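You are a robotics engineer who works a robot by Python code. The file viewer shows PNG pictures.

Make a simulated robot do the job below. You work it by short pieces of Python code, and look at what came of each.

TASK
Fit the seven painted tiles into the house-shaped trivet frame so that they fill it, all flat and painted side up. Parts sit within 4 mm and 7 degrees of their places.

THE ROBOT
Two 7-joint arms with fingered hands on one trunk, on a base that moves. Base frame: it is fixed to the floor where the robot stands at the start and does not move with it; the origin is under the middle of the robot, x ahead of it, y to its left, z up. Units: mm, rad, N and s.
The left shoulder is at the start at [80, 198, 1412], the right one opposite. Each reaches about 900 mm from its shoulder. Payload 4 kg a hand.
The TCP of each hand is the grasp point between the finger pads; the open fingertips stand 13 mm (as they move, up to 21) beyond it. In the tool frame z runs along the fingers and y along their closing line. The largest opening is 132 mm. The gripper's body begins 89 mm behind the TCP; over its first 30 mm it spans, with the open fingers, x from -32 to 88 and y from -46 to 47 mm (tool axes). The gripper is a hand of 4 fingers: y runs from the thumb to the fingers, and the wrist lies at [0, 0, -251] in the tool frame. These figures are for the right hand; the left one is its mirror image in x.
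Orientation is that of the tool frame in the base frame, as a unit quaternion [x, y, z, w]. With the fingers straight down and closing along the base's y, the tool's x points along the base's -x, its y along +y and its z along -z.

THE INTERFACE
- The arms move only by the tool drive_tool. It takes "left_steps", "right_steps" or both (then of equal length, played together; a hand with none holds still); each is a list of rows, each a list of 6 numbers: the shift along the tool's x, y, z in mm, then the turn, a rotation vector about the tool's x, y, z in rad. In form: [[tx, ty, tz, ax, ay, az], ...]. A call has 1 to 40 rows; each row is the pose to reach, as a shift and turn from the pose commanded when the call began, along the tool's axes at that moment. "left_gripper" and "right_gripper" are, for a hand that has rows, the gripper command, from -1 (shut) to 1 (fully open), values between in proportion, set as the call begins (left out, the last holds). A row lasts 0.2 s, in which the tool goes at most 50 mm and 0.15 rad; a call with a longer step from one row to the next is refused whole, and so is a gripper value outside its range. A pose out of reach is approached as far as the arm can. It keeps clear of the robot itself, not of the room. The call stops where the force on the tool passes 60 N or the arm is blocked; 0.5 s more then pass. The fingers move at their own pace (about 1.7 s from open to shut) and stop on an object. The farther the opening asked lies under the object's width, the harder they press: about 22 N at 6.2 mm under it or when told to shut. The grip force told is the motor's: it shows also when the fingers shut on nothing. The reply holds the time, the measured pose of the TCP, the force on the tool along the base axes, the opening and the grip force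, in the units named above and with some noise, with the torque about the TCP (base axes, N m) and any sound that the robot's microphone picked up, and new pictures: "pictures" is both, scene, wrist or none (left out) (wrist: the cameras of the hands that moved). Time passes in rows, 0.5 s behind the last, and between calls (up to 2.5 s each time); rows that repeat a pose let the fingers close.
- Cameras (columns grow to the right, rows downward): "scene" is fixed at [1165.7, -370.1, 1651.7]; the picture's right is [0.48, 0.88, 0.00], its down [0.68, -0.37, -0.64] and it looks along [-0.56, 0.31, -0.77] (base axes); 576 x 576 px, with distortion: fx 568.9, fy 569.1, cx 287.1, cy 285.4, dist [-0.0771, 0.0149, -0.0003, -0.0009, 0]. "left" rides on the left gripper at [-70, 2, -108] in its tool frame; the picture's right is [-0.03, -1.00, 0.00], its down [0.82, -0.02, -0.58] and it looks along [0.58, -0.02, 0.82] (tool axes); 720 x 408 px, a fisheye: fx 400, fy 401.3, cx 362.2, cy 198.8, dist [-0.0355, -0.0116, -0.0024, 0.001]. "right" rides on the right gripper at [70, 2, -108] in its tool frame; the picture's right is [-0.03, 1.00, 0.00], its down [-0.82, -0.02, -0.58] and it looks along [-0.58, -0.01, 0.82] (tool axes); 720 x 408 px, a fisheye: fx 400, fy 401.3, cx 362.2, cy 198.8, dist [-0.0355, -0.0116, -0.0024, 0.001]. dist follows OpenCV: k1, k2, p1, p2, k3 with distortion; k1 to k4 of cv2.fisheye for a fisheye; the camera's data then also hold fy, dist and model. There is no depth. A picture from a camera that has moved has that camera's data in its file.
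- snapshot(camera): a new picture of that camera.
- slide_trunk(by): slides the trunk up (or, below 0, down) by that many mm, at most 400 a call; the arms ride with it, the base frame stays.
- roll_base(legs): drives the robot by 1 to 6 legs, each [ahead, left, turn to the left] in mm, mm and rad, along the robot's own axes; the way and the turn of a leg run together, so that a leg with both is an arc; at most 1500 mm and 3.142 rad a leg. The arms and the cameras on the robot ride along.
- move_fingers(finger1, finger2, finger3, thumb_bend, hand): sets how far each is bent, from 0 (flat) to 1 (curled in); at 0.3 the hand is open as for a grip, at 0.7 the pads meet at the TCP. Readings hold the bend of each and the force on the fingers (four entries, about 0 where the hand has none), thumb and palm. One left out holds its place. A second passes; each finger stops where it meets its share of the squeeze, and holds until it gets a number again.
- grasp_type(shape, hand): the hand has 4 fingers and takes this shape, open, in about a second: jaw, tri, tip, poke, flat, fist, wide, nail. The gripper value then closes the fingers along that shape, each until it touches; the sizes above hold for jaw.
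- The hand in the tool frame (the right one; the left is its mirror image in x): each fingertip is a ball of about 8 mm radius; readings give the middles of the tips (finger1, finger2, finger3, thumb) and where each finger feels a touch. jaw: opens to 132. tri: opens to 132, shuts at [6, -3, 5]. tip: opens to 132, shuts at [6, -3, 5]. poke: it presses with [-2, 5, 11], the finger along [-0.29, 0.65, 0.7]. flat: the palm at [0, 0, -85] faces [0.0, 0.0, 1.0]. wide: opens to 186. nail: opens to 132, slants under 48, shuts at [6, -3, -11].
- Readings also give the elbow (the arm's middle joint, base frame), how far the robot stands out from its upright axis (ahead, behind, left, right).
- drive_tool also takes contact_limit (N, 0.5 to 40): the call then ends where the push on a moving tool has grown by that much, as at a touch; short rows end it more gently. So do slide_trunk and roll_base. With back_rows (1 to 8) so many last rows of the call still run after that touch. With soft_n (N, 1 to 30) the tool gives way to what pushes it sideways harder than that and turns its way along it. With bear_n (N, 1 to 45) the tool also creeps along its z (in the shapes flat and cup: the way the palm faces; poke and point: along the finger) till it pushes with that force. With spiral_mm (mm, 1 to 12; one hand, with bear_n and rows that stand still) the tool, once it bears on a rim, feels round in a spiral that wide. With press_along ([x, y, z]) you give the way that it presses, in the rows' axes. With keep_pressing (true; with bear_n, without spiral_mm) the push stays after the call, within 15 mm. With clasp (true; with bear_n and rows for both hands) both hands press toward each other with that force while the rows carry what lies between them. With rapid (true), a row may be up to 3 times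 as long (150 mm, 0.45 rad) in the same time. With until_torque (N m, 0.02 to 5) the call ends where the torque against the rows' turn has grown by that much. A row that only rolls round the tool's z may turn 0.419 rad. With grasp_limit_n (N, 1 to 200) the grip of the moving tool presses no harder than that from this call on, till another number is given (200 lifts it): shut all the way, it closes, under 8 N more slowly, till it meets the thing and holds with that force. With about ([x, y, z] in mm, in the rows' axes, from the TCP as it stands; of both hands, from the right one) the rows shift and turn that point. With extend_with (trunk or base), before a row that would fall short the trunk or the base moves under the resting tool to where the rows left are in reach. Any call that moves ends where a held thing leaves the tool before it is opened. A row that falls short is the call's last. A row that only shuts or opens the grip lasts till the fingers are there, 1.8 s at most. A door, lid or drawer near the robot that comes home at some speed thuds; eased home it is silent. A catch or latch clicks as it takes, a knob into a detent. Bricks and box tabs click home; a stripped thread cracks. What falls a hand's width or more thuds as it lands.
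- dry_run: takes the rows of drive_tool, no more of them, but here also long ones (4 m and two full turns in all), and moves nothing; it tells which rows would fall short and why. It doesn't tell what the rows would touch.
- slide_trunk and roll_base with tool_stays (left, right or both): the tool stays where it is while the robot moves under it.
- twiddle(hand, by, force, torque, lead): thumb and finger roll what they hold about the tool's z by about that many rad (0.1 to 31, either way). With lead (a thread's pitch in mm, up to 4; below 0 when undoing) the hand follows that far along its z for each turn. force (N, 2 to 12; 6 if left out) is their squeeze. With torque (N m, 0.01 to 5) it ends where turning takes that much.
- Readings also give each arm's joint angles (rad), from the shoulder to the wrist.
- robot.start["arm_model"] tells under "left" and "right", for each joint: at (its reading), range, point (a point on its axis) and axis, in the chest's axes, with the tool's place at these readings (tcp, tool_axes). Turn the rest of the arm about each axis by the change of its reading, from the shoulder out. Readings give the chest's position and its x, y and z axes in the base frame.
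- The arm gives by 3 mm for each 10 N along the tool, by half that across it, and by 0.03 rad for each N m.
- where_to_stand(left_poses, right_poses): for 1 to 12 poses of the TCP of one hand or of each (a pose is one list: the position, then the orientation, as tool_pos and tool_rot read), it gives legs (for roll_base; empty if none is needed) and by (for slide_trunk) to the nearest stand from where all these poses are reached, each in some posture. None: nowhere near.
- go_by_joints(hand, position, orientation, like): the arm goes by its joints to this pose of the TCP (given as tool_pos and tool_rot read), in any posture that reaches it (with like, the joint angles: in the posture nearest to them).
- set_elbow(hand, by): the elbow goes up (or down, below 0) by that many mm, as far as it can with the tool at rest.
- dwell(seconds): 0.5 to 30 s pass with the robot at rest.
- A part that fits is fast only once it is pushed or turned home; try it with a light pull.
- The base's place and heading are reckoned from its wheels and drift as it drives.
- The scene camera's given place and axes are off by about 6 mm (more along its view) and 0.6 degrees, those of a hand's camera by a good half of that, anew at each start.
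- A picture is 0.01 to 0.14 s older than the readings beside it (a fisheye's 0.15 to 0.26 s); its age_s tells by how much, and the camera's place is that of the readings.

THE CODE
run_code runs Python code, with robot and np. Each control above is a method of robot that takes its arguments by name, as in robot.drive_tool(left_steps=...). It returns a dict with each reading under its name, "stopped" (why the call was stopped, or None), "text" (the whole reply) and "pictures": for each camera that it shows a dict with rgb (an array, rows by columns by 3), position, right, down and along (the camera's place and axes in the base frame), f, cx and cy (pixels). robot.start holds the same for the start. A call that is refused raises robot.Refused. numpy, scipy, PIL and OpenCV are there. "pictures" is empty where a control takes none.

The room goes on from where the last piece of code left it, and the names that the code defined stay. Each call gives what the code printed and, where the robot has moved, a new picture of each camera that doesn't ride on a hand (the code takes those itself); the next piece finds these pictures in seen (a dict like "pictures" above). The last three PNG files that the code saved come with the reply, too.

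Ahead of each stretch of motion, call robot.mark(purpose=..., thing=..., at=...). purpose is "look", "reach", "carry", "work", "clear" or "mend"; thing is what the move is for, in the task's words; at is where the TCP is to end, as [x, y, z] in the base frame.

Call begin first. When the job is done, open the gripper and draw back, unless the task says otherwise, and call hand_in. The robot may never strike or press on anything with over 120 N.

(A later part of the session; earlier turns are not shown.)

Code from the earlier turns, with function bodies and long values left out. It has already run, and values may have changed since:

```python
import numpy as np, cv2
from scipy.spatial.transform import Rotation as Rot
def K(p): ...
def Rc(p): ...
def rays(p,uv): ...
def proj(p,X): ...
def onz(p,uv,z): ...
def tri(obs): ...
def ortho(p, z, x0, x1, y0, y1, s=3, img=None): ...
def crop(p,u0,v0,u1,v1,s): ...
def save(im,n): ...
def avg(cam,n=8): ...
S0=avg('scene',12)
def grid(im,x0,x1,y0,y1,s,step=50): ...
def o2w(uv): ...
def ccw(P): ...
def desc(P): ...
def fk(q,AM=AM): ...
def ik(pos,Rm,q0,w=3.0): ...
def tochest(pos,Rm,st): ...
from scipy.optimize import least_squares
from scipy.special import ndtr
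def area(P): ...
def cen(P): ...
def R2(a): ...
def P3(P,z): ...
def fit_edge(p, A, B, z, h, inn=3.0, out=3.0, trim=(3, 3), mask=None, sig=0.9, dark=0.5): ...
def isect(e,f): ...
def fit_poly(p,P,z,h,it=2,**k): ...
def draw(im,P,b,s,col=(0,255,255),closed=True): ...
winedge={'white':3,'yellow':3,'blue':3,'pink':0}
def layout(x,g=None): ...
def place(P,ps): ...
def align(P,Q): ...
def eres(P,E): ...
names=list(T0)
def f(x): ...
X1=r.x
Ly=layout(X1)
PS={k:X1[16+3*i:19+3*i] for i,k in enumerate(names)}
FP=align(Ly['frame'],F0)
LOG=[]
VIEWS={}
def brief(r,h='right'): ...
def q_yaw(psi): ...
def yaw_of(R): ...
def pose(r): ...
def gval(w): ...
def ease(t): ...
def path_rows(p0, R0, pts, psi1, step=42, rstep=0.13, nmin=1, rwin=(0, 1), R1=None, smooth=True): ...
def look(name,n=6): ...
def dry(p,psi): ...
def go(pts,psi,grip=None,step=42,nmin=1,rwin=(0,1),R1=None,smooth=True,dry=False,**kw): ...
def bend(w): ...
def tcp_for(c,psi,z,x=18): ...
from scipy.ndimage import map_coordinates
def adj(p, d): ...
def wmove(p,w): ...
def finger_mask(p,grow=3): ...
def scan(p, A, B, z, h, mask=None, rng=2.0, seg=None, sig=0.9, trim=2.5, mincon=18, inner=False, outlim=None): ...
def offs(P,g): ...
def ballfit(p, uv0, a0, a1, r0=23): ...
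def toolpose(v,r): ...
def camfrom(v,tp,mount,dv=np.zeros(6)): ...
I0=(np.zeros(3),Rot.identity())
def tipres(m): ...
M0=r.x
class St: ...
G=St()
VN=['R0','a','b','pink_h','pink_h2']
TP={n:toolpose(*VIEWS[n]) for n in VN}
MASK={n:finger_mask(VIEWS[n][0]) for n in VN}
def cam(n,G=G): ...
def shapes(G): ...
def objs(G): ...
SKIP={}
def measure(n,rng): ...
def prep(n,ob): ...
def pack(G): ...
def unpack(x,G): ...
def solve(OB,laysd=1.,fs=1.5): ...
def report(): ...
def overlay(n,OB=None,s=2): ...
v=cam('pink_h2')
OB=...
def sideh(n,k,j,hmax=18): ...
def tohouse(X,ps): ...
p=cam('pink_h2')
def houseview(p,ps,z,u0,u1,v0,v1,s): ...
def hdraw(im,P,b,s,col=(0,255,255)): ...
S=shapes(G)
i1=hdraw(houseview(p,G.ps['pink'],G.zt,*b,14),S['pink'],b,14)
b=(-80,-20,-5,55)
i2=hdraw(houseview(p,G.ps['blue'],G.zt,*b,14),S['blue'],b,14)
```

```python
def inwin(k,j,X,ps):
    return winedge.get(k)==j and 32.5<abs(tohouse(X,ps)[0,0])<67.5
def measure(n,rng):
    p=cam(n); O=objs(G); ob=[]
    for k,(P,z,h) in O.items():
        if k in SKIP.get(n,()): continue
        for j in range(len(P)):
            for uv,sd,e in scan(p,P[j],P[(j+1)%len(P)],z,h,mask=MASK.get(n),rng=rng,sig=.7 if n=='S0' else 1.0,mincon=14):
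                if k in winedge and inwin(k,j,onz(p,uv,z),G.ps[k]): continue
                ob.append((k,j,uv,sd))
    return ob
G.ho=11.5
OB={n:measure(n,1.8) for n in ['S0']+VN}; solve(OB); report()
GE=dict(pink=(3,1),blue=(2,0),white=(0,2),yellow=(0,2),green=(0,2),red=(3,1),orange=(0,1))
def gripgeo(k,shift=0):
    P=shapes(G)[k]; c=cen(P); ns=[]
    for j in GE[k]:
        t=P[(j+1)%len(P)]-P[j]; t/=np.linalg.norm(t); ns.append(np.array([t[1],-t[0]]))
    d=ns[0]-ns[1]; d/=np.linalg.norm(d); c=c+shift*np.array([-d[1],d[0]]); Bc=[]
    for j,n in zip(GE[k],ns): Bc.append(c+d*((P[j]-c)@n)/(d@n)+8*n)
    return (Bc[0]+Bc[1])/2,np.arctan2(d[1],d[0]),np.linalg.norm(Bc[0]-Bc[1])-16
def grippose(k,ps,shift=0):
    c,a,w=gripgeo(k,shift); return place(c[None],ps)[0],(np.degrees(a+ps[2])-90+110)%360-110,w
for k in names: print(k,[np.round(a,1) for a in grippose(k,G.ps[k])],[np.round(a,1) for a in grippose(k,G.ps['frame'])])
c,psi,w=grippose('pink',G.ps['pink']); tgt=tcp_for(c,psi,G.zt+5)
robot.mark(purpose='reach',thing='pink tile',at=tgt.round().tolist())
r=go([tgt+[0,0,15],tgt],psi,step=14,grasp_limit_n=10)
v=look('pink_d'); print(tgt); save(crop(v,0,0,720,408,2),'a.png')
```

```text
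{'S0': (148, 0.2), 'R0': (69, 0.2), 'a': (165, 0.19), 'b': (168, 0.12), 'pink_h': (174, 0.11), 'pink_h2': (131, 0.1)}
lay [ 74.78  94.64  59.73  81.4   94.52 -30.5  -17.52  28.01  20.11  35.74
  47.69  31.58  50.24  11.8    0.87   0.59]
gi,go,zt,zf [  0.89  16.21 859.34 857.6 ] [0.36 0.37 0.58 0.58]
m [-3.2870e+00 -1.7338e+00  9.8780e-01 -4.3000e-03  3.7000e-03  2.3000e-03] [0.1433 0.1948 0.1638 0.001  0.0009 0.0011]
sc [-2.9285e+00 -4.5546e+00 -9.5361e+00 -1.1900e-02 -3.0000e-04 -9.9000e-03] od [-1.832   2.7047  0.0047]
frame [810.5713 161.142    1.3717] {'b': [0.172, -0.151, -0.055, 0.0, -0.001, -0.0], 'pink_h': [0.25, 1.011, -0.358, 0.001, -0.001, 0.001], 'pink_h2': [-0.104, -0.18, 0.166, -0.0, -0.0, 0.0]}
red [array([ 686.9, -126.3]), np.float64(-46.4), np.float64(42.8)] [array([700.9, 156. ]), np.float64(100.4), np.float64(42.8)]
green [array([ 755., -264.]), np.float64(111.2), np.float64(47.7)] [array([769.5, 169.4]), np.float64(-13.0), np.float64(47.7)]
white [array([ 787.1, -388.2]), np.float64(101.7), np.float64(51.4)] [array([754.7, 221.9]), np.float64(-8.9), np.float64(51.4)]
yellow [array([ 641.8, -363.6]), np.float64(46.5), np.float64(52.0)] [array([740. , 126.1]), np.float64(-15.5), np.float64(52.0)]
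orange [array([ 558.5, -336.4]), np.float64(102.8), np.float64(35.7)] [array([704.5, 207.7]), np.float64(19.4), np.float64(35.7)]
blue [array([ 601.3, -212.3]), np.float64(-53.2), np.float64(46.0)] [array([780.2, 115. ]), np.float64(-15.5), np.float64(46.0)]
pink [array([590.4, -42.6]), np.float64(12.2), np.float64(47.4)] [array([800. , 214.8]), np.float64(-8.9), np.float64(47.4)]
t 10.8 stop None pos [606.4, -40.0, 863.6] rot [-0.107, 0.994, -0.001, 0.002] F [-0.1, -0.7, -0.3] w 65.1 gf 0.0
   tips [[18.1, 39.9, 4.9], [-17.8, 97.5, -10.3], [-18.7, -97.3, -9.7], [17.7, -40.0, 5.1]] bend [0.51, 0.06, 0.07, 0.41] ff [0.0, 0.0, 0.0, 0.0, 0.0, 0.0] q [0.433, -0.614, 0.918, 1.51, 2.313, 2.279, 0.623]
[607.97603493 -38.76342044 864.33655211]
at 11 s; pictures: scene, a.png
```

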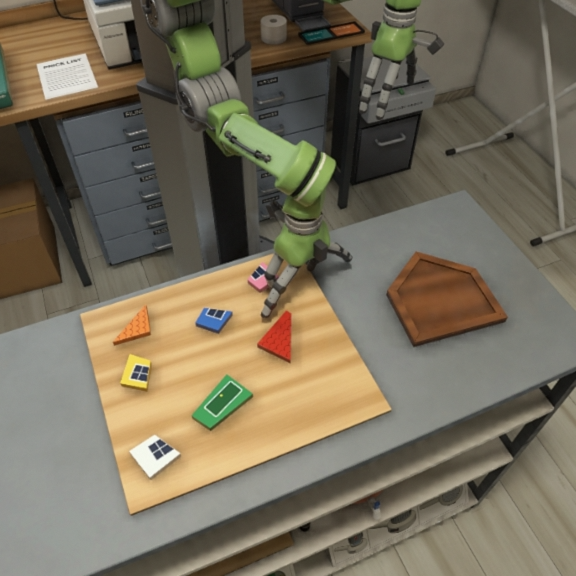

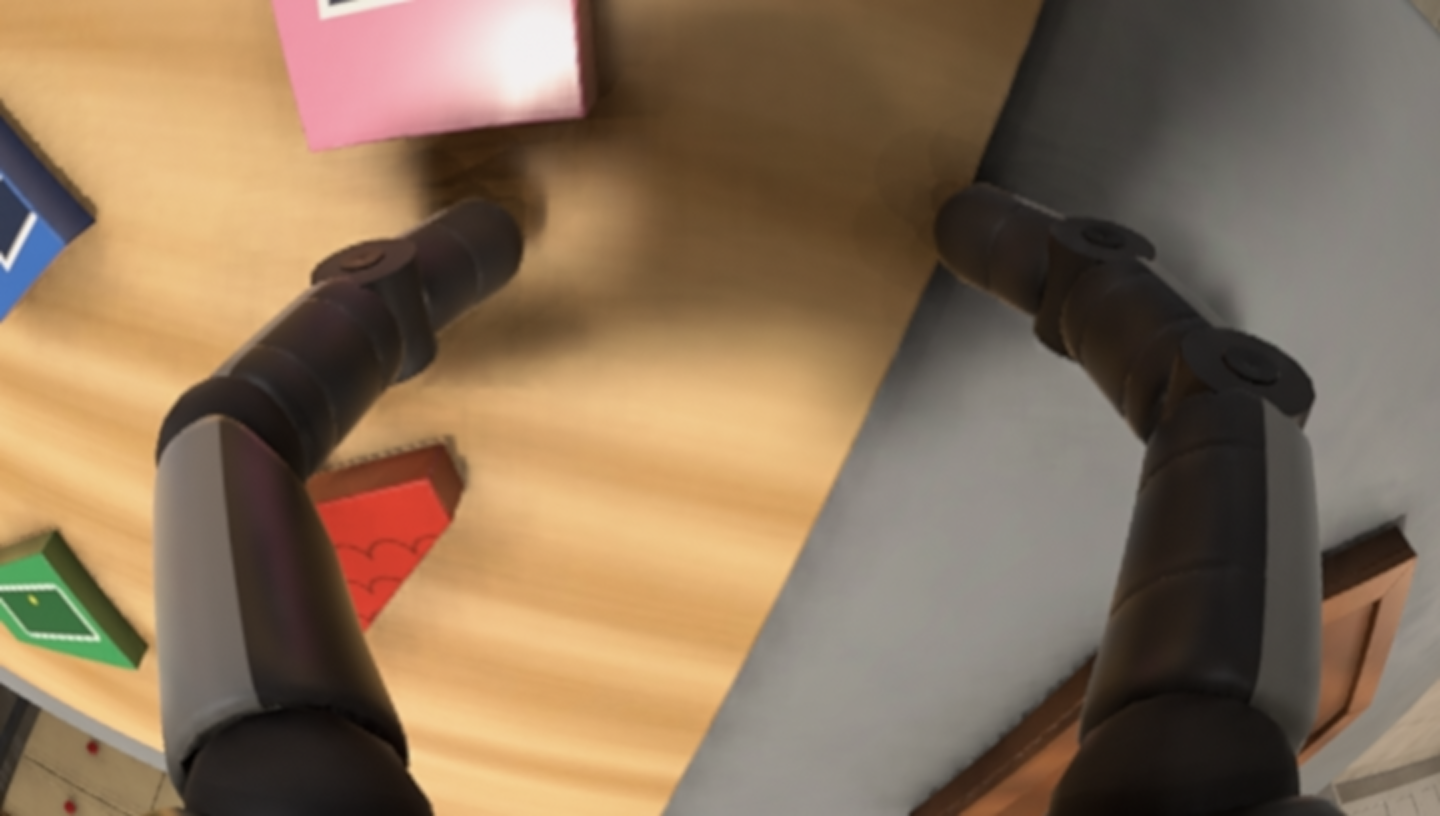

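```python
print(LOG[-1]['text'])
def fitpose(views,k,ps0,z,rngs=(4,2.5,1.5),h=10,free_z=False,extra=None,verbose=True):
    # views: list of (camera, mask, sigma); fits the pose of one tile lying flat at height z
    P0=shapes(G)[k]; c0=cen(P0); x=np.r_[place(c0[None],ps0)[0],ps0[2],z]
    tops=lambda x:np.r_[x[:2]-R2(x[2])@c0,x[2]]
    for rng in rngs:
        P=place(P0,tops(x)); ob=[]
        for p,mask,sg in views:
            for j in range(len(P)):
                for uv,sd,e in scan(p,P[j],P[(j+1)%len(P)],x[3],h,mask=mask,rng=rng,sig=sg,mincon=14):
                    X=onz(p,uv,x[3])
                    if inwin(k,j,X,tops(x)): continue
                    ob.append((p['position'],rays(p,uv)[0],j,sd*np.linalg.norm(X-p['position'])/p['f']))
        C=np.array([o[0] for o in ob]); D=np.array([o[1] for o in ob]); J=np.array([o[2] for o in ob]); SD=np.array([o[3] for o in ob])
        def f(x):
            P=place(P0,tops(x)); t=np.roll(P,-1,0)-P; t/=np.linalg.norm(t,axis=1)[:,None]; N=np.c_[t[:,1],-t[:,0]]
            X=C[:,:2]+D[:,:2]*((x[3]-C[:,2])/D[:,2])[:,None]
            return np.r_[((X-P[J])*N[J]).sum(1)/SD,(x[3]-z)/(3 if free_z else .01)]
        r=least_squares(f,x,loss='cauchy',f_scale=1.5 if rng<3 else 4,x_scale=[1,1,.03,1]); x=r.x
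    if verbose: print(k,'centre',x[:2].round(2),'ang',round(np.degrees(x[2]),2),'z',round(x[3],2),'pts',np.bincount(J,minlength=len(P0)),'res',round(np.median(np.abs(r.fun[:-1]*SD)),2))
    return tops(x),x[3]
def vcam(n):
    v,r_=VIEWS[n]; return camfrom(v,toolpose(v,r_),G.m)
def scam(n=6):
    return adj(avg('scene',n),G.sc)
def show(p,polys,s=2):
    im=crop(p,0,0,p['rgb'].shape[1],p['rgb'].shape[0],s)
    for P,z in polys:
        Q=np.concatenate([np.linspace(P[j],P[(j+1)%len(P)],8) for j in range(len(P))])
        if ((P3(Q,z)-p['position'])@p['along']).min()<10: continue
        uv=(proj(p,P3(Q,z))+.5)*s-.5; cv2.polylines(im,[np.round(uv*16).astype(np.int32)],True,(0,255,255),1,cv2.LINE_AA,4)
    return im
p=vcam('pink_d'); Q=onz(p,np.array([(309,150),(583,115)])/2-.25,G.zt)[:,:2]; S=shapes(G)
ps=align(S['pink'][2:4],Q); print(cen(place(S['pink'],ps)),np.degrees(ps[2]),'was',cen(place(S['pink'],G.ps['pink'])),np.degrees(G.ps['pink'][2]))
NOW={k:G.ps[k].copy() for k in G.ps}
NOW['pink'],_=fitpose([(p,finger_mask(p),1.)],'pink',ps,G.zt)
sc=scam(); save(show(sc,[(place(S[k],NOW[k]),G.zt) for k in names]+[(place(S['fout'],NOW['frame']),G.zf)],3)[650:1500,250:1600],'a.png')
print(grippose('pink',NOW['pink']))
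```

```text
time: 10.8
left_tool_pos: [366.9, 290.8, 1024.0]
left_tool_rot: [-0.261, 0.965, 0.001, 0.0]
left_contact_force: [0.4, -0.6, 0.3]
left_ft_torque: [0.04, 0.02, -0.03]
left_width: 131.8
left_gripper_force: 0.0
left_shape: jaw
left_bend: [0.3, 0.3, 0.3, 0.3]
left_finger forces: [0.0, 0.0, 0.0, 0.1, 0.1, 0.1]
left_fingertips: [[-17.8, 73.9, 5.4], [18.4, 74.1, 5.0], [18.3, -74.4, 5.1], [-17.5, -74.5, 5.1]]
left_joint angles: [-0.461, -1.108, 1.641, 1.529, 1.841, 2.866, -2.41]
left_elbow: [78.5, 274.2, 1162.9]
right_tool_pos: [606.4, -40.0, 863.6]
right_tool_rot: [-0.107, 0.994, -0.001, 0.002]
right_contact_force: [-0.1, -0.7, -0.3]
right_ft_torque: [0.0, 0.01, 0.02]
right_width: 65.1
right_gripper_force: 0.0
right_shape: fingers
right_bend: [0.51, 0.06, 0.07, 0.41]
right_finger forces: [0.0, 0.0, 0.0, 0.0, 0.0, 0.0]
right_fingertips: [[18.1, 39.9, 4.9], [-17.8, 97.5, -10.3], [-18.7, -97.3, -9.7], [17.7, -40.0, 5.1]]
right_joint angles: [0.433, -0.614, 0.918, 1.51, 2.313, 2.279, 0.623]
right_elbow: [298.7, -69.6, 1079.0]
right joints allow a turn about the tool's z of: [2.618, -1.222]
trunk travel left (down, up): [-771.0, 69.0]
robot x, y, heading: [140.6, 62.5, 0.526]
stands out: [406.0, 275.0, 339.0, 432.0]
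chest position: [145.8, 62.7, 1363.7]
chest axes: [[0.8643, 0.503, -0.0007], [-0.503, 0.8643, 0.0003], [0.0008, 0.0001, 1.0]]
[557.1749782  -93.49081936] 102.5416367792289 was [589.68603967 -41.00808524] 99.73973248616399
pink centre [557.25 -93.27] ang 102.61 z 859.34 pts [ 0  7 13  4] res 0.08
(array([558.03031088, -94.80641735]), np.float64(15.113764632791202), np.float64(47.38540682354677))
at 11 s; pictures: a.png
```

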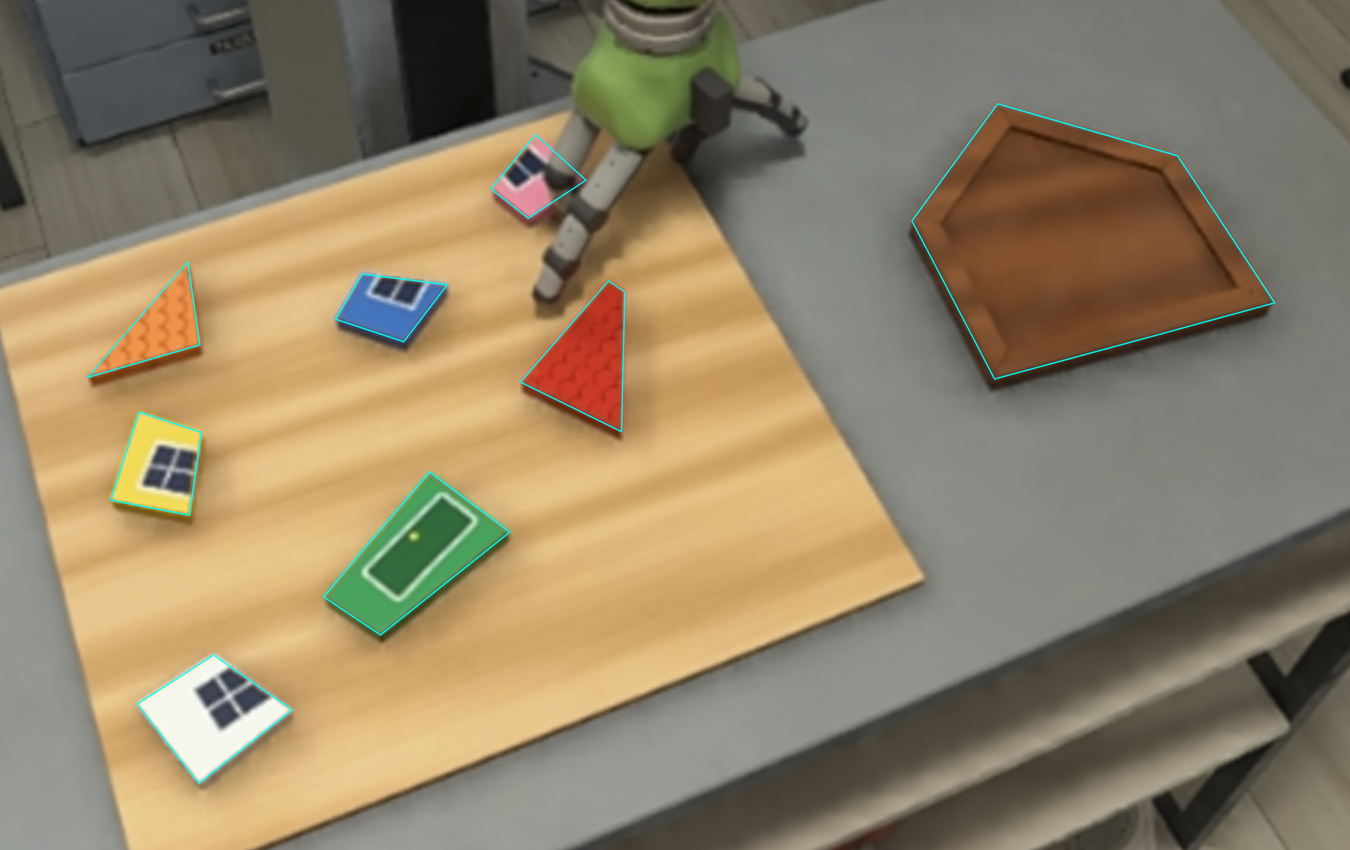

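```python
c,psi,w=grippose('pink',NOW['pink']); tgt=tcp_for(c,psi,G.zt+5); p0=pose(LOG[-1])[0]
pts=[p0+[2,-3,28],tgt+[4,0,34],tgt]
go(pts,psi,step=18,dry=True)
robot.mark(purpose='mend',thing='pink tile',at=tgt.round().tolist())
r=go(pts,psi,step=18)
v=look('pink_d2'); print(tgt); p=vcam('pink_d2')
save(show(p,[(place(S['pink'],NOW['pink']),G.zt)]),'a.png')
```

```text
6 every row is in reach
t 12.4 stop None pos [575.2, -90.5, 865.3] rot [-0.131, 0.991, 0.0, 0.0] F [0.4, -0.6, -0.6] w 65.1 gf 0.0
   tips [[18.1, 39.9, 4.9], [-17.2, 105.1, -16.2], [-18.9, -105.2, -14.3], [17.7, -40.0, 5.1]] bend [0.51, 0.0, 0.0, 0.4] ff [0.0, 0.1, 0.0, 0.0, 0.0, 0.0] q [0.616, -0.726, 0.929, 1.618, 2.306, 2.293, 0.384]
[575.40769124 -90.11316135 864.33655211]
at 12 s; pictures: scene, a.png
```

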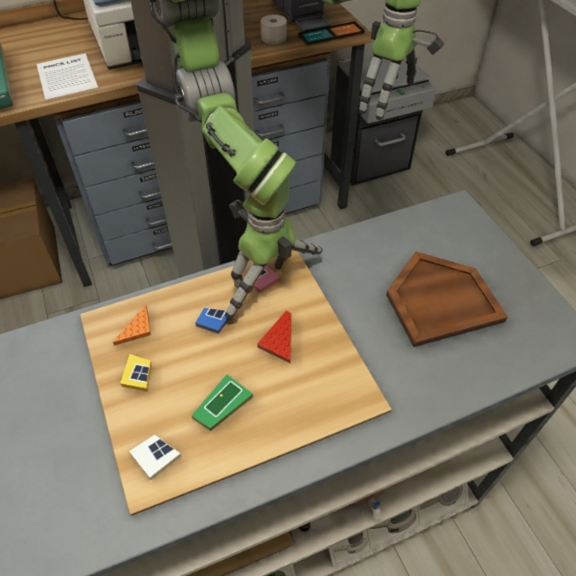

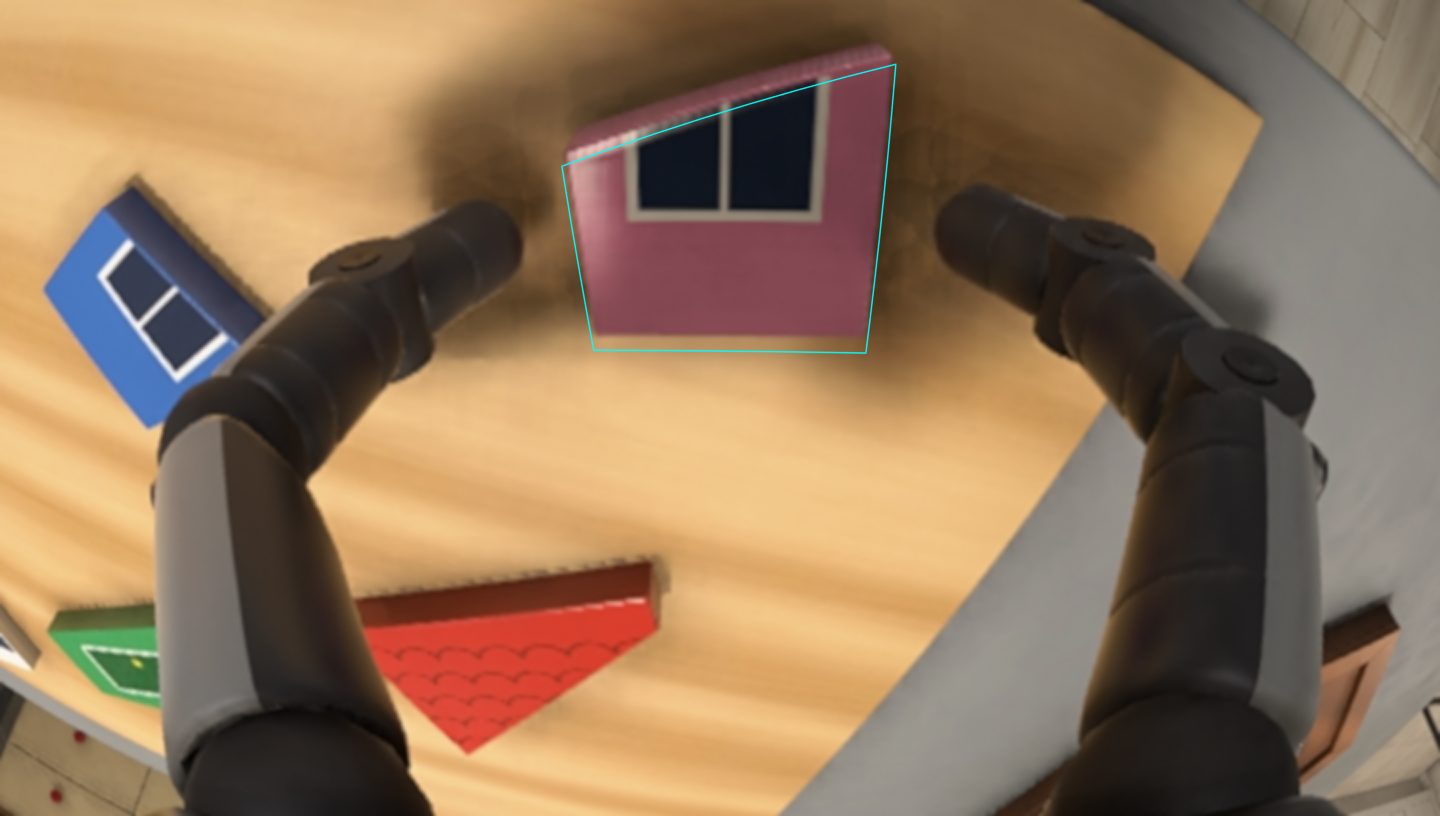

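```python
v=look('pink_d3'); print(np.abs(v['rgb']-VIEWS['pink_d2'][0]['rgb']).mean(),v['position'],VIEWS['pink_d2'][0]['position'],v['age_s'])
for n in ['pink_d2','pink_d3']:
    p=vcam(n); fitpose([(p,finger_mask(p),1.)],'pink',NOW['pink'],G.zt,free_z=True)
    for k in ['blue','red']: fitpose([(p,finger_mask(p),1.)],k,NOW[k],G.zt); print('   was',cen(place(S[k],NOW[k])).round(2))
    print(toolpose(*VIEWS[n])[0])
```

```text
0.4038815 [ 506.1 -105.6  973.2] [ 506.1 -105.6  973.2] 0.204
pink centre [556.21 -93.37] ang 102.78 z 856.23 pts [ 2  9 13 14] res 0.05
blue centre [ 598.15 -208.7 ] ang 40.83 z 859.34 pts [ 6 10  0  1] res 0.02
   was [ 601.94 -211.1 ]
red centre [ 684.8  -128.85] ang -68.07 z 859.34 pts [ 0 17  0 15] res 0.06
   was [ 689.41 -127.01]
[574.80489889 -89.89454397 865.31542255]
pink centre [556.25 -93.35] ang 102.78 z 856.16 pts [ 2  9 13 14] res 0.05
blue centre [ 598.15 -208.7 ] ang 40.83 z 859.34 pts [ 6 10  0  1] res 0.02
   was [ 601.94 -211.1 ]
red centre [ 684.8  -128.85] ang -68.07 z 859.34 pts [ 0 17  0 15] res 0.06
   was [ 689.41 -127.01]
[574.80489889 -89.89454397 865.31542255]
at 12 s; pictures: none, as the robot has not moved
```

```python
p=vcam('pink_d')
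for k in ['red','green']: fitpose([(p,finger_mask(p),1.)],k,NOW[k],G.zt); print('   was',cen(place(S[k],NOW[k])).round(2))
robot.mark(purpose='reach',thing='pink tile',at=tgt.round().tolist())
r=robot.move_fingers(hand='right',finger1=bend(47.4-7),thumb_bend=bend(47.4-7)); brief(r); print([l for l in r['text'].split('\n') if 'touch' in l or 'shape' in l])
v=look('pink_g'); p=vcam('pink_g')
ps,z=fitpose([(p,finger_mask(p),1.)],'pink',NOW['pink'],G.zt,free_z=True)
for k in ['blue','red']: fitpose([(p,finger_mask(p),1.)],k,NOW[k],G.zt); print('   was',cen(place(S[k],NOW[k])).round(2))
save(show(p,[(place(S['pink'],ps),z)]),'a.png')
```

```text
red centre [ 689.26 -127.97] ang -68.46 z 859.34 pts [2 5 0 6] res 0.07
   was [ 689.41 -127.01]
green centre [ 754.61 -265.45] ang -156.85 z 859.34 pts [1 0 7 6] res 0.19
   was [ 754.66 -263.12]
t 13.7 stop None pos [574.9, -90.4, 865.5] rot [-0.131, 0.991, 0.0, 0.0] F [-0.2, -1.2, 0.1] w 44.9 gf 3.4
   tips [[17.6, 31.8, 6.0], [-17.5, 107.1, -16.2], [-18.9, -105.2, -14.3], [18.4, -28.2, 4.2]] bend [0.56, 0.0, 0.0, 0.43] ff [3.8, 0.0, 0.0, 0.0, 3.8, 0.1] q [0.614, -0.726, 0.929, 1.618, 2.304, 2.293, 0.384]
['left_shape: jaw', 'right_shape: fingers', 'right_touch: [[19.1, 25.9, 5.9], -, -, [18.9, -22.6, 5.3]]']
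pink centre [556.07 -91.65] ang 102.75 z 860.28 pts [ 2  3 13  7] res 0.04
blue centre [ 600.84 -211.93] ang 40.65 z 859.34 pts [ 6 10  0  1] res 0.02
   was [ 601.94 -211.1 ]
red centre [ 688.64 -127.7 ] ang -68.11 z 859.34 pts [ 0 17  3 15] res 0.08
   was [ 689.41 -127.01]
at 14 s; pictures: scene, a.png
```

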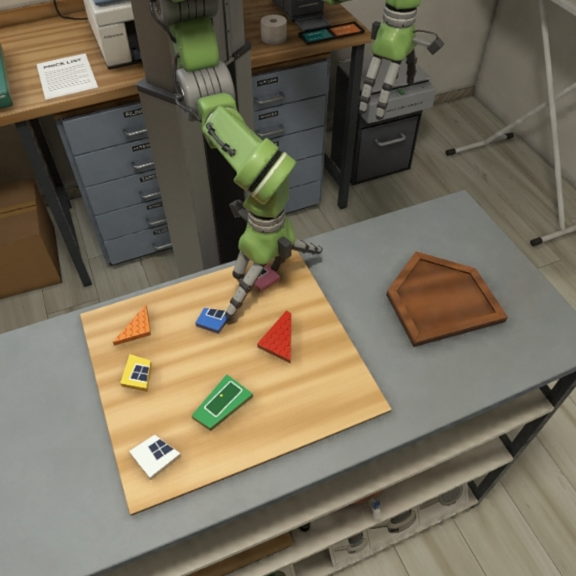

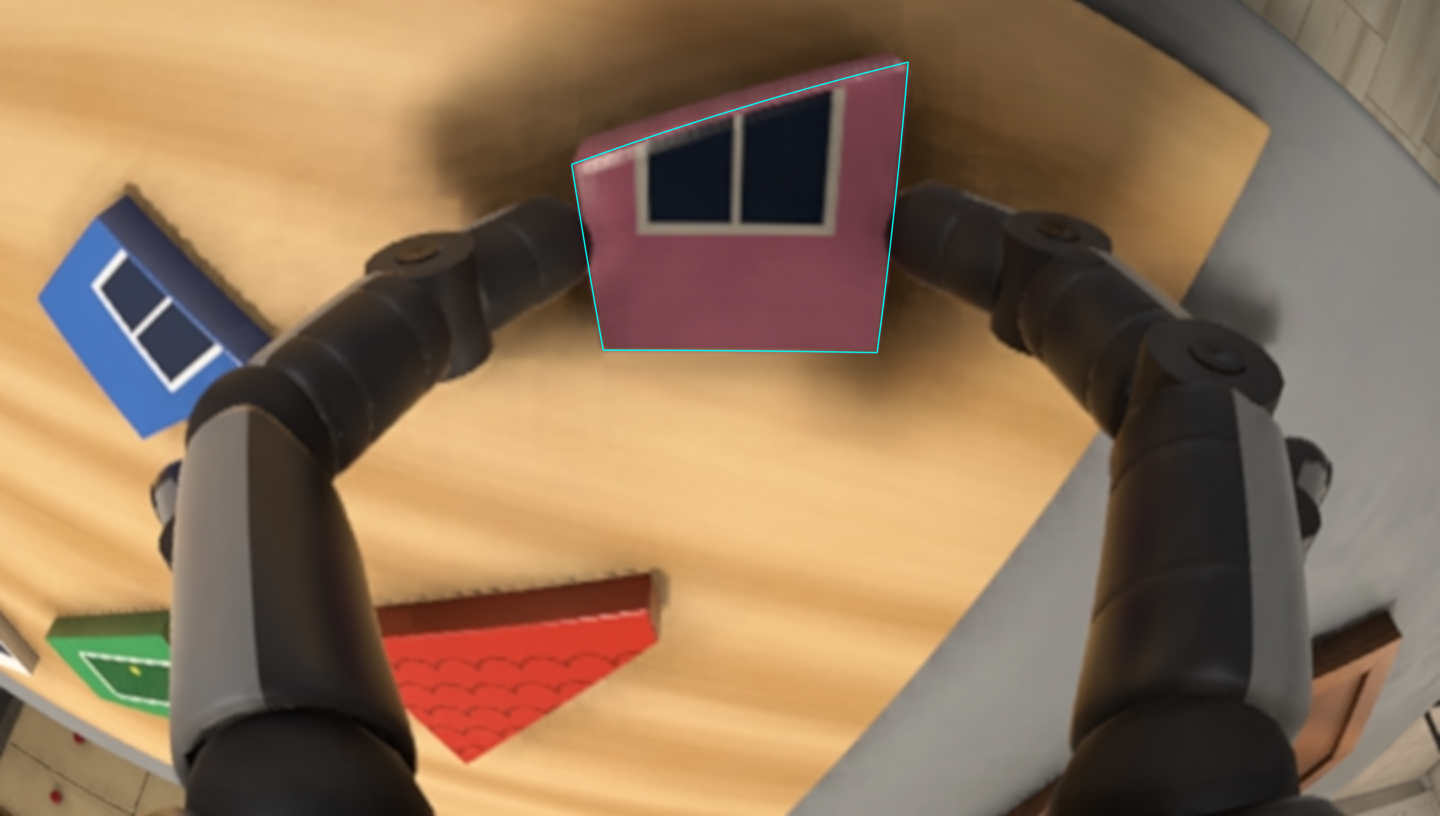

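```python
def ease(t): return t**3*(10-15*t+6*t*t)
def path_rows(p0,R0,pts,psi1,step=42,rstep=.135,nmin=1,rwin=(0,1),R1=None,smooth=True):
    from scipy.special import comb
    C=np.array([p0]+[np.array(p,float) for p in pts]); t=np.linspace(0,1,400)
    n=len(C)-1; B=sum(comb(n,i)*((1-t)**(n-i)*t**i)[:,None]*C[i] for i in range(n+1))
    s=np.r_[0,np.cumsum(np.linalg.norm(np.diff(B,axis=0),axis=1))]; L=s[-1]
    y0=(yaw_of(R0)+110)%360-110
    R1=q_yaw(psi1) if R1 is None else R1; dpsi=psi1-y0
    rest=(Rot.from_euler('z',dpsi,degrees=True)*R0).inv()*R1
    for N in range(nmin,41):
        sp=np.ones(N)
        if smooth and N>2:   # speed up, cruise, and ease to rest so that the last picture is a still one
            tail=[.7,.4,.14,.02] if N>=8 else ([.5,.16,.03] if N>=5 else [.3,.05])
            sp[-len(tail):]=tail
            if N>=5: sp[0]=.4
            if N>=8: sp[1]=.75
        u=np.cumsum(sp)/sp.sum()
        P=np.array([np.interp(u*L,s,B[:,i]) for i in range(3)]).T if L>1e-6 else np.tile(C[-1],(N,1))
        w=np.clip((u-rwin[0])/(rwin[1]-rwin[0]),0,1)
        if np.linalg.norm(np.diff(np.r_[[p0],P],axis=0),axis=1).max()<=step and np.abs(np.diff(np.r_[0,w])*np.radians(dpsi)).max()<=rstep: break
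    rows=[]
    for p,a in zip(P,w):
        R=Rot.from_euler('z',dpsi*a,degrees=True)*R0*Rot.from_rotvec(rest.as_rotvec()*a)
        rows.append([float(v) for v in np.r_[R0.inv().apply(p-p0),(R0.inv()*R).as_rotvec()]])
    return rows
def rowsz(pts,psi,**k):
    p0,R0_=pose(LOG[-1]); rows=np.array(path_rows(p0,R0_,pts,psi,**k)); return (p0+R0_.apply(rows[:,:3])).round(0).tolist()
# the tile in the hand: full pose in the tool frame
def inhand(k,n,T=None,rngs=(2.5,1.5,1.2),tilt=.03,verbose=True):
    v=VIEWS[n][0]; ct=camfrom(v,I0,G.m); P0=shapes(G)[k]; c0=cen(P0); mask=finger_mask(v); Rm,t=T; R00=Rm
    def local(Rm,t):
        q=dict(ct); q['position']=Rm.inv().apply(ct['position']-t)+np.r_[c0,0]
        for a in ('right','down','along'): q[a]=Rm.inv().apply(ct[a])
        return q
    for rng in rngs:
        q=local(Rm,t); ob=[]
        for j in range(len(P0)):
            for uv,sd,e in scan(q,P0[j],P0[(j+1)%len(P0)],0,10,mask=mask,rng=rng,sig=1.,mincon=14):
                if not inwin(k,j,onz(q,uv,0),np.zeros(3)): ob.append((uv,j,sd/3.2))
        UV=np.array([o[0] for o in ob]); J=np.array([o[1] for o in ob]); SD=np.array([o[2] for o in ob]); D=rays(ct,UV)
        tt=np.roll(P0,-1,0)-P0; tt/=np.linalg.norm(tt,axis=1)[:,None]; N=np.c_[tt[:,1],-tt[:,0]]
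        def f(x):
            R_=Rot.from_rotvec(x[3:])*Rm; C=R_.inv().apply(ct['position']-t-x[:3]); d=R_.inv().apply(D); X=C[:2]-d[:,:2]*(C[2]/d[:,2])[:,None]+c0
            return np.r_[((X-P0[J])*N[J]).sum(1)/SD,R_.apply([0,0,1])[:2]/tilt*2]
        r=least_squares(f,np.zeros(6),loss='cauchy',f_scale=2,x_scale=[1,1,1,.03,.03,.03]); t=t+r.x[:3]; Rm=Rot.from_rotvec(r.x[3:])*Rm
    if verbose: print(k,'in hand: centre',t.round(2),'tilt deg',np.degrees(Rm.apply([0,0,1])[:2]).round(1),'u-axis',round(np.degrees(np.arctan2(*Rm.apply([1,0,0])[:2])),2),'pts',np.bincount(J,minlength=len(P0)),'res',round(np.median(np.abs(r.fun[:-2]*SD)),2))
    return Rm,t
def hand_from(k,ps,z,n):
    pt,Rt=toolpose(*VIEWS[n]); c=cen(place(shapes(G)[k],ps)); return Rt.inv()*Rot.from_euler('z',ps[2]),Rt.inv().apply(np.r_[c,z]-pt)
OFF=dict(pink=(.5,-.5),blue=(-.5,-.5),white=(.5,0),yellow=(-.5,0),red=(-.4,.4),orange=(.3,.4),green=(0,-.2))
def goal(k,off=None,da=0):
    off=OFF[k] if off is None else off; F=NOW['frame']; return place((cen(shapes(G)[k])+off)[None],F)[0],F[2]+da
def tool_for(T,c,ang,ztop):
    Rm,t=T; u=Rm.apply([1,0,0]); psi=np.degrees(ang-np.arctan2(u[1],-u[0])); psi=(psi+110)%360-110
    return np.r_[c,ztop]-q_yaw(psi).apply(t),psi
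TH=inhand('pink','pink_g',hand_from('pink',ps,z,'pink_g'))
tgt,psi=tool_for(TH,*goal('pink'),G.zf+10+6); p0=pose(LOG[-1])[0]; print(tgt,psi)
pts=[p0+[10,0,75],(700,20,925),tgt+[-10,-10,50],tgt]
print(rowsz(pts,psi))
robot.mark(purpose='carry',thing='pink tile',at=tgt.round().tolist())
r=go(pts,psi)
v=look('pink_p'); TH=inhand('pink','pink_p',TH); p=vcam('pink_p')
save(show(p,[(place(S['fin'],NOW['frame']),G.zf),(place(S['fout'],NOW['frame']),G.zf)]),'a.png')
```

```text
pink in hand: centre [18.32  2.96  4.94] tilt deg [-0.9  0.2] u-axis -2.18 pts [ 2  3 13  8] res 0.02
[818.12176731 211.05808853 878.54310926] -9.230499558338565
[[579.0, -88.0, 881.0], [596.0, -74.0, 901.0], [623.0, -47.0, 914.0], [649.0, -17.0, 920.0], [675.0, 14.0, 923.0], [701.0, 46.0, 923.0], [725.0, 79.0, 922.0], [749.0, 111.0, 919.0], [772.0, 144.0, 914.0], [795.0, 177.0, 905.0], [809.0, 199.0, 895.0], [816.0, 209.0, 884.0], [818.0, 211.0, 879.0], [818.0, 211.0, 879.0]]
t 16.8 stop None pos [818.0, 209.9, 876.4] rot [0.079, 0.997, -0.003, -0.002] F [-0.1, 0.3, -0.1] w 44.5 gf 4.2
   tips [[17.6, 31.8, 6.0], [-17.5, 107.1, -16.2], [-18.9, -105.2, -14.3], [17.6, -26.6, 3.5]] bend [0.55, 0.0, 0.0, 0.43] ff [4.1, 0.1, 0.0, 0.0, 4.0, 0.0] q [0.023, 0.763, 0.143, 0.675, 2.513, 1.932, 1.607]
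pink in hand: centre [19.47  4.68  4.33] tilt deg [-0.2  2.1] u-axis -3.85 pts [ 3  1 13  0] res 0.05
at 17 s; pictures: scene, a.png
```

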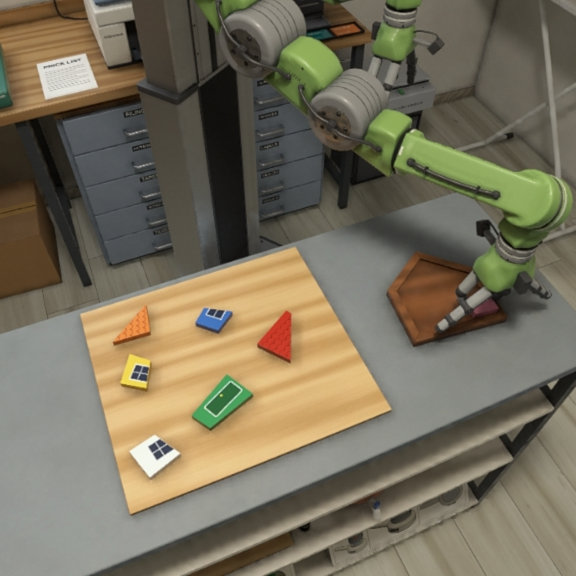

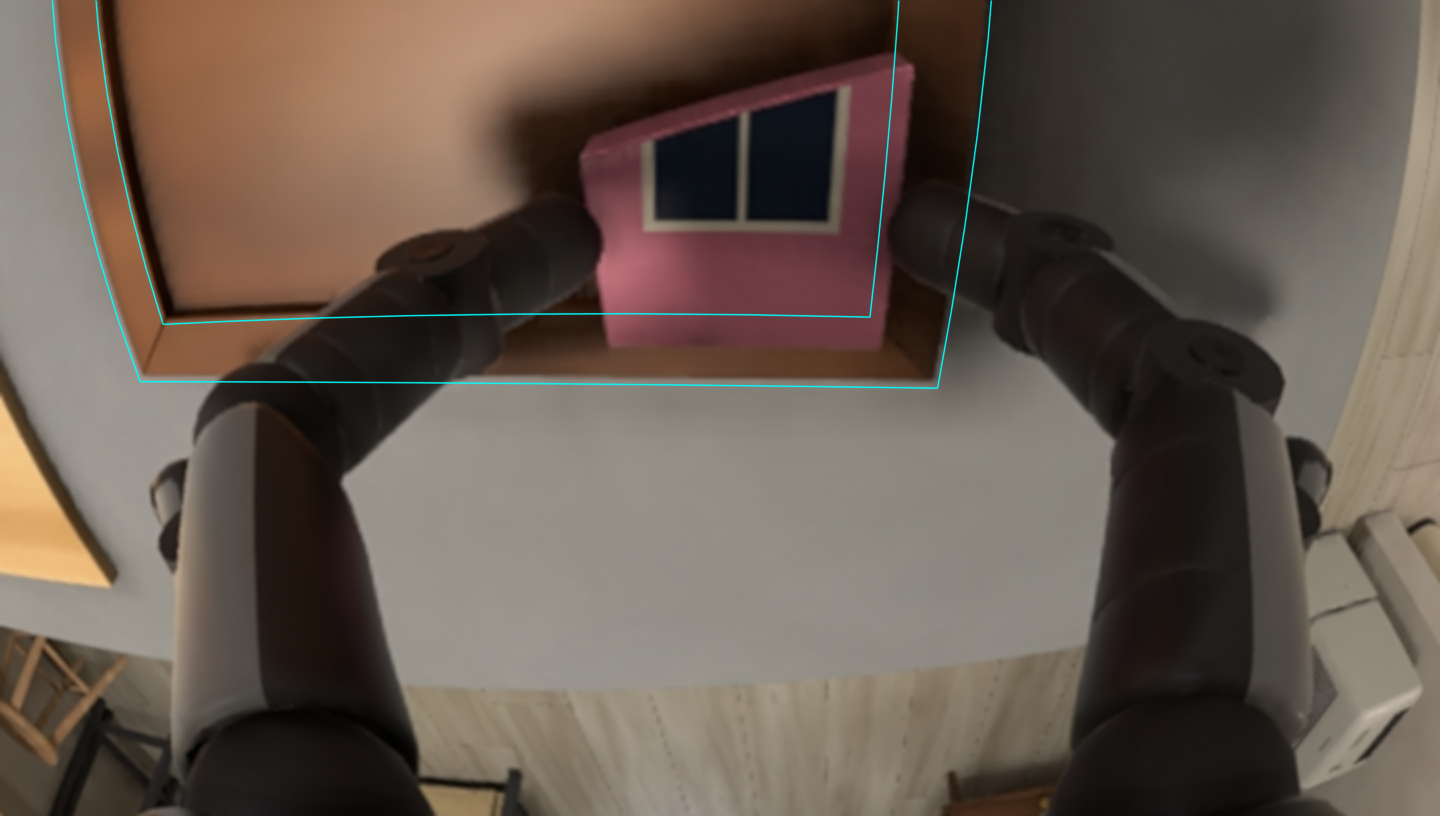

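```python
def geo_mask(r,grow=2):
    tp=np.array(r['right_fingertips']); m=np.zeros((408,720),np.uint8)
    def chain(A,ya,B,yb,y):
        Cc=np.array(A,float)+(np.array(B,float)-np.array(A,float))*(y-ya)/(yb-ya)
        for a,b in zip(Cc[:-1],Cc[1:]):
            for t in np.linspace(0,1,25):
                c=(a+(b-a)*t)/2; cv2.circle(m,(int(round(c[0])),int(round(c[1]))),int(round(c[2]))+grow,1,-1)
    chain([(476,247,48),(440,262,50),(375,295,68),(290,390,72),(238,470,88),(285,760,128),(310,830,128)],-40,[(555,242,48),(515,257,50),(440,295,70),(335,385,72),(272,455,84),(295,760,128),(315,830,128)],-26.6,tp[3][1])
    chain([(982,234,48),(1020,250,50),(1095,282,70),(1160,350,72),(1235,405,88),(1195,740,130),(1170,830,130)],40,[(936,230,48),(975,246,50),(1050,277,70),(1125,348,72),(1205,398,86),(1192,740,130),(1170,830,130)],31.8,tp[0][1])
    cv2.ellipse(m,(87,256),(16,32),0,0,360,1,-1); cv2.ellipse(m,(650,245),(20,32),0,0,360,1,-1)
    return m==0
_fm=finger_mask
def finger_mask(v,grow=3):
    if 'mask' in v: return v['mask']
    return _fm(v,grow)
def look(name,n=6):
    v=avg('right',n); v['mask']=geo_mask(LOG[-1]); VIEWS[name]=(v,LOG[-1]); return v
for n in ['pink_d','pink_d2','pink_g','pink_p']: VIEWS[n][0]['mask']=geo_mask(VIEWS[n][1])
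PLACED={}   # tile -> pose in house coordinates
def prism_mask(p,P,z,h,grow=2):
    Q=np.concatenate([np.linspace(P[j],P[(j+1)%len(P)],6) for j in range(len(P))]); X=np.r_[P3(Q,z),P3(Q,z-h)]
    m=np.zeros(p['rgb'].shape[:2],np.uint8)
    if ((X-p['position'])@p['along']).min()<5: return m==0
    cv2.fillConvexPoly(m,cv2.convexHull(np.round(proj(p,X)).astype(np.int32)),1)
    return cv2.dilate(m,np.ones((2*grow+1,2*grow+1),np.uint8))==0
def compose(F,h): return np.r_[place(h[None,:2],F)[0],F[2]+h[2]]
def rel(F,ps): return np.r_[tohouse(ps[:2],F)[0],(ps[2]-F[2]+np.pi)%(2*np.pi)-np.pi]
def held_world(k,T,tp):
    pt,Rt=tp; Rw=Rt*T[0]; c=pt+Rt.apply(T[1]); u=Rw.apply([1,0,0]); a=np.arctan2(u[1],u[0])
    return np.r_[c[:2]-R2(a)@cen(shapes(G)[k]),a],c[2],Rw
def fitframe(n,held=None,rngs=(3,1.8,1.2),verbose=True):
    # corrects this view's tool pose so that the frame lies at NOW['frame']; returns the corrected tool pose
    v,r_=VIEWS[n]; tp=toolpose(v,r_); S=shapes(G); dv=np.zeros(6); F=NOW['frame']
    for rng in rngs:
        p=camfrom(v,tp,G.m,dv); mask=finger_mask(v).copy()
        if held:
            ps,z,_=held_world(held[0],held[1],(tp[0]+dv[:3],Rot.from_rotvec(dv[3:])*tp[1])); mask&=prism_mask(p,place(S[held[0]],ps),z,10)
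        for k,h in PLACED.items(): mask&=prism_mask(p,place(S[k],compose(F,h)),G.zf+6,6)
        ob=[]
        for k,hh in (('fin',G.hi),('fout',G.ho)):
            P=place(S[k],F)
            for j in range(5):
                A,B=P[j],P[(j+1)%5]; t=(B-A)/np.linalg.norm(B-A)
                for uv,sd,e in scan(p,A,B,G.zf,hh,mask=mask,rng=rng,sig=1.,mincon=11): ob.append((uv,A,np.array([t[1],-t[0]]),sd*np.linalg.norm(onz(p,uv,G.zf)-p['position'])/400,k[1]+str(j)))
        UV=np.array([o[0] for o in ob]); A=np.array([o[1] for o in ob]); N=np.array([o[2] for o in ob]); SD=np.array([o[3] for o in ob]); dc=rays(p,UV)@Rc(p)
        def f(x):
            q=camfrom(v,tp,G.m,x); d=dc@Rc(q).T; X=q['position'][:2]+d[:,:2]*((G.zf-q['position'][2])/d[:,2])[:,None]
            e=((X-A)*N).sum(1)/np.hypot(SD,.08); e=np.sign(e)*2*np.sqrt(np.log1p((e/2)**2))
            return np.r_[e*.5,x/[3,3,.8,.002,.002,.02]]
        r=least_squares(f,dv,x_scale=[1,1,1,.01,.01,.01]); dv=r.x
    if verbose:
        from collections import Counter
        print('frame fit: shift',dv[:3].round(2),'rot deg',np.degrees(dv[3:]).round(2),dict(Counter(o[4] for o in ob)),'res',round(np.median(np.abs(r.fun[:-6]*2*np.hypot(SD,.08))),2))
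    return tp[0]+dv[:3],Rot.from_rotvec(dv[3:])*tp[1]
def gaps(k,h,others=None):
    S=shapes(G); P=place(S[k],h); out={}
    def sep(P,Q):  # separation of two convex polygons (below 0: overlap)
        best=-1e9
        for A,B in ((P,Q),(Q,P)):
            for j in range(len(A)):
                t=A[(j+1)%len(A)]-A[j]; t/=np.linalg.norm(t); best=max(best,((B-A[j])@[t[1],-t[0]]).min())
        return best
    Fi=S['fin'][::-1]
    for j,nm in enumerate(['Lwall','bottom','Rwall','Rroof','Lroof'][1:]+['Lwall']):
        t=Fi[(j+1)%5]-Fi[j]; t/=np.linalg.norm(t); d=((P-Fi[j])@[-t[1],t[0]]).min()
        if d<6: out[nm]=round(float(d),2)
    for o,ho in (PLACED if others is None else others).items():
        if o!=k:
            d=sep(P,place(S[o],ho))
            if d<6: out[o]=round(float(d),2)
    return out
def hdesc(k,h):
    c=cen(shapes(G)[k]); return '%s off %s turn %.2f gaps %s'%(k,(place(c[None],h)[0]-c).round(2),np.degrees(h[2]),gaps(k,h))
def hover_check(k,n,T):
    T=inhand(k,n,T); tp=fitframe(n,(k,T)); ps,z,Rw=held_world(k,T,tp); h=rel(NOW['frame'],ps)
    print(hdesc(k,h),'bottom over rim %.2f'%(z-10-G.zf),'tilt',np.degrees(Rw.apply([0,0,1])[:2]).round(1))
    p=camfrom(VIEWS[n][0],tp,G.m); S=shapes(G)
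    im=show(p,[(place(S['fin'],NOW['frame']),G.zf),(place(S['fout'],NOW['frame']),G.zf),(place(S[k],ps),z)]+[(place(S[o],compose(NOW['frame'],ho)),G.zf+6) for o,ho in PLACED.items()])
    save(255*(im/255.)**.7,'a.png'); return T,tp,h,z
TH,tp,h,z=hover_check('pink','pink_p',TH)
v=VIEWS['pink_p'][0]; m=v['mask']; save(v['rgb']*(0.6+0.4*m[:,:,None])+(~m[:,:,None])*np.array([0,0,90]),'b.png')
```

```text
pink in hand: centre [18.55  4.02  6.19] tilt deg [0.8 0.4] u-axis -2.8 pts [ 3  2 13  8] res 0.04
frame fit: shift [0.3  0.26 2.06] rot deg [ 0.07 -0.02  0.02] {'i2': 1, 'i3': 9, 'i4': 22, 'o0': 35, 'o1': 14, 'o4': 27} res 0.05
pink off [ 1.86 -0.77] turn -0.45 gaps {'bottom': 0.55, 'Rwall': -0.59} bottom over rim 4.78 tilt [-0.4  0.7]
at 17 s; pictures: a.png, b.png
```

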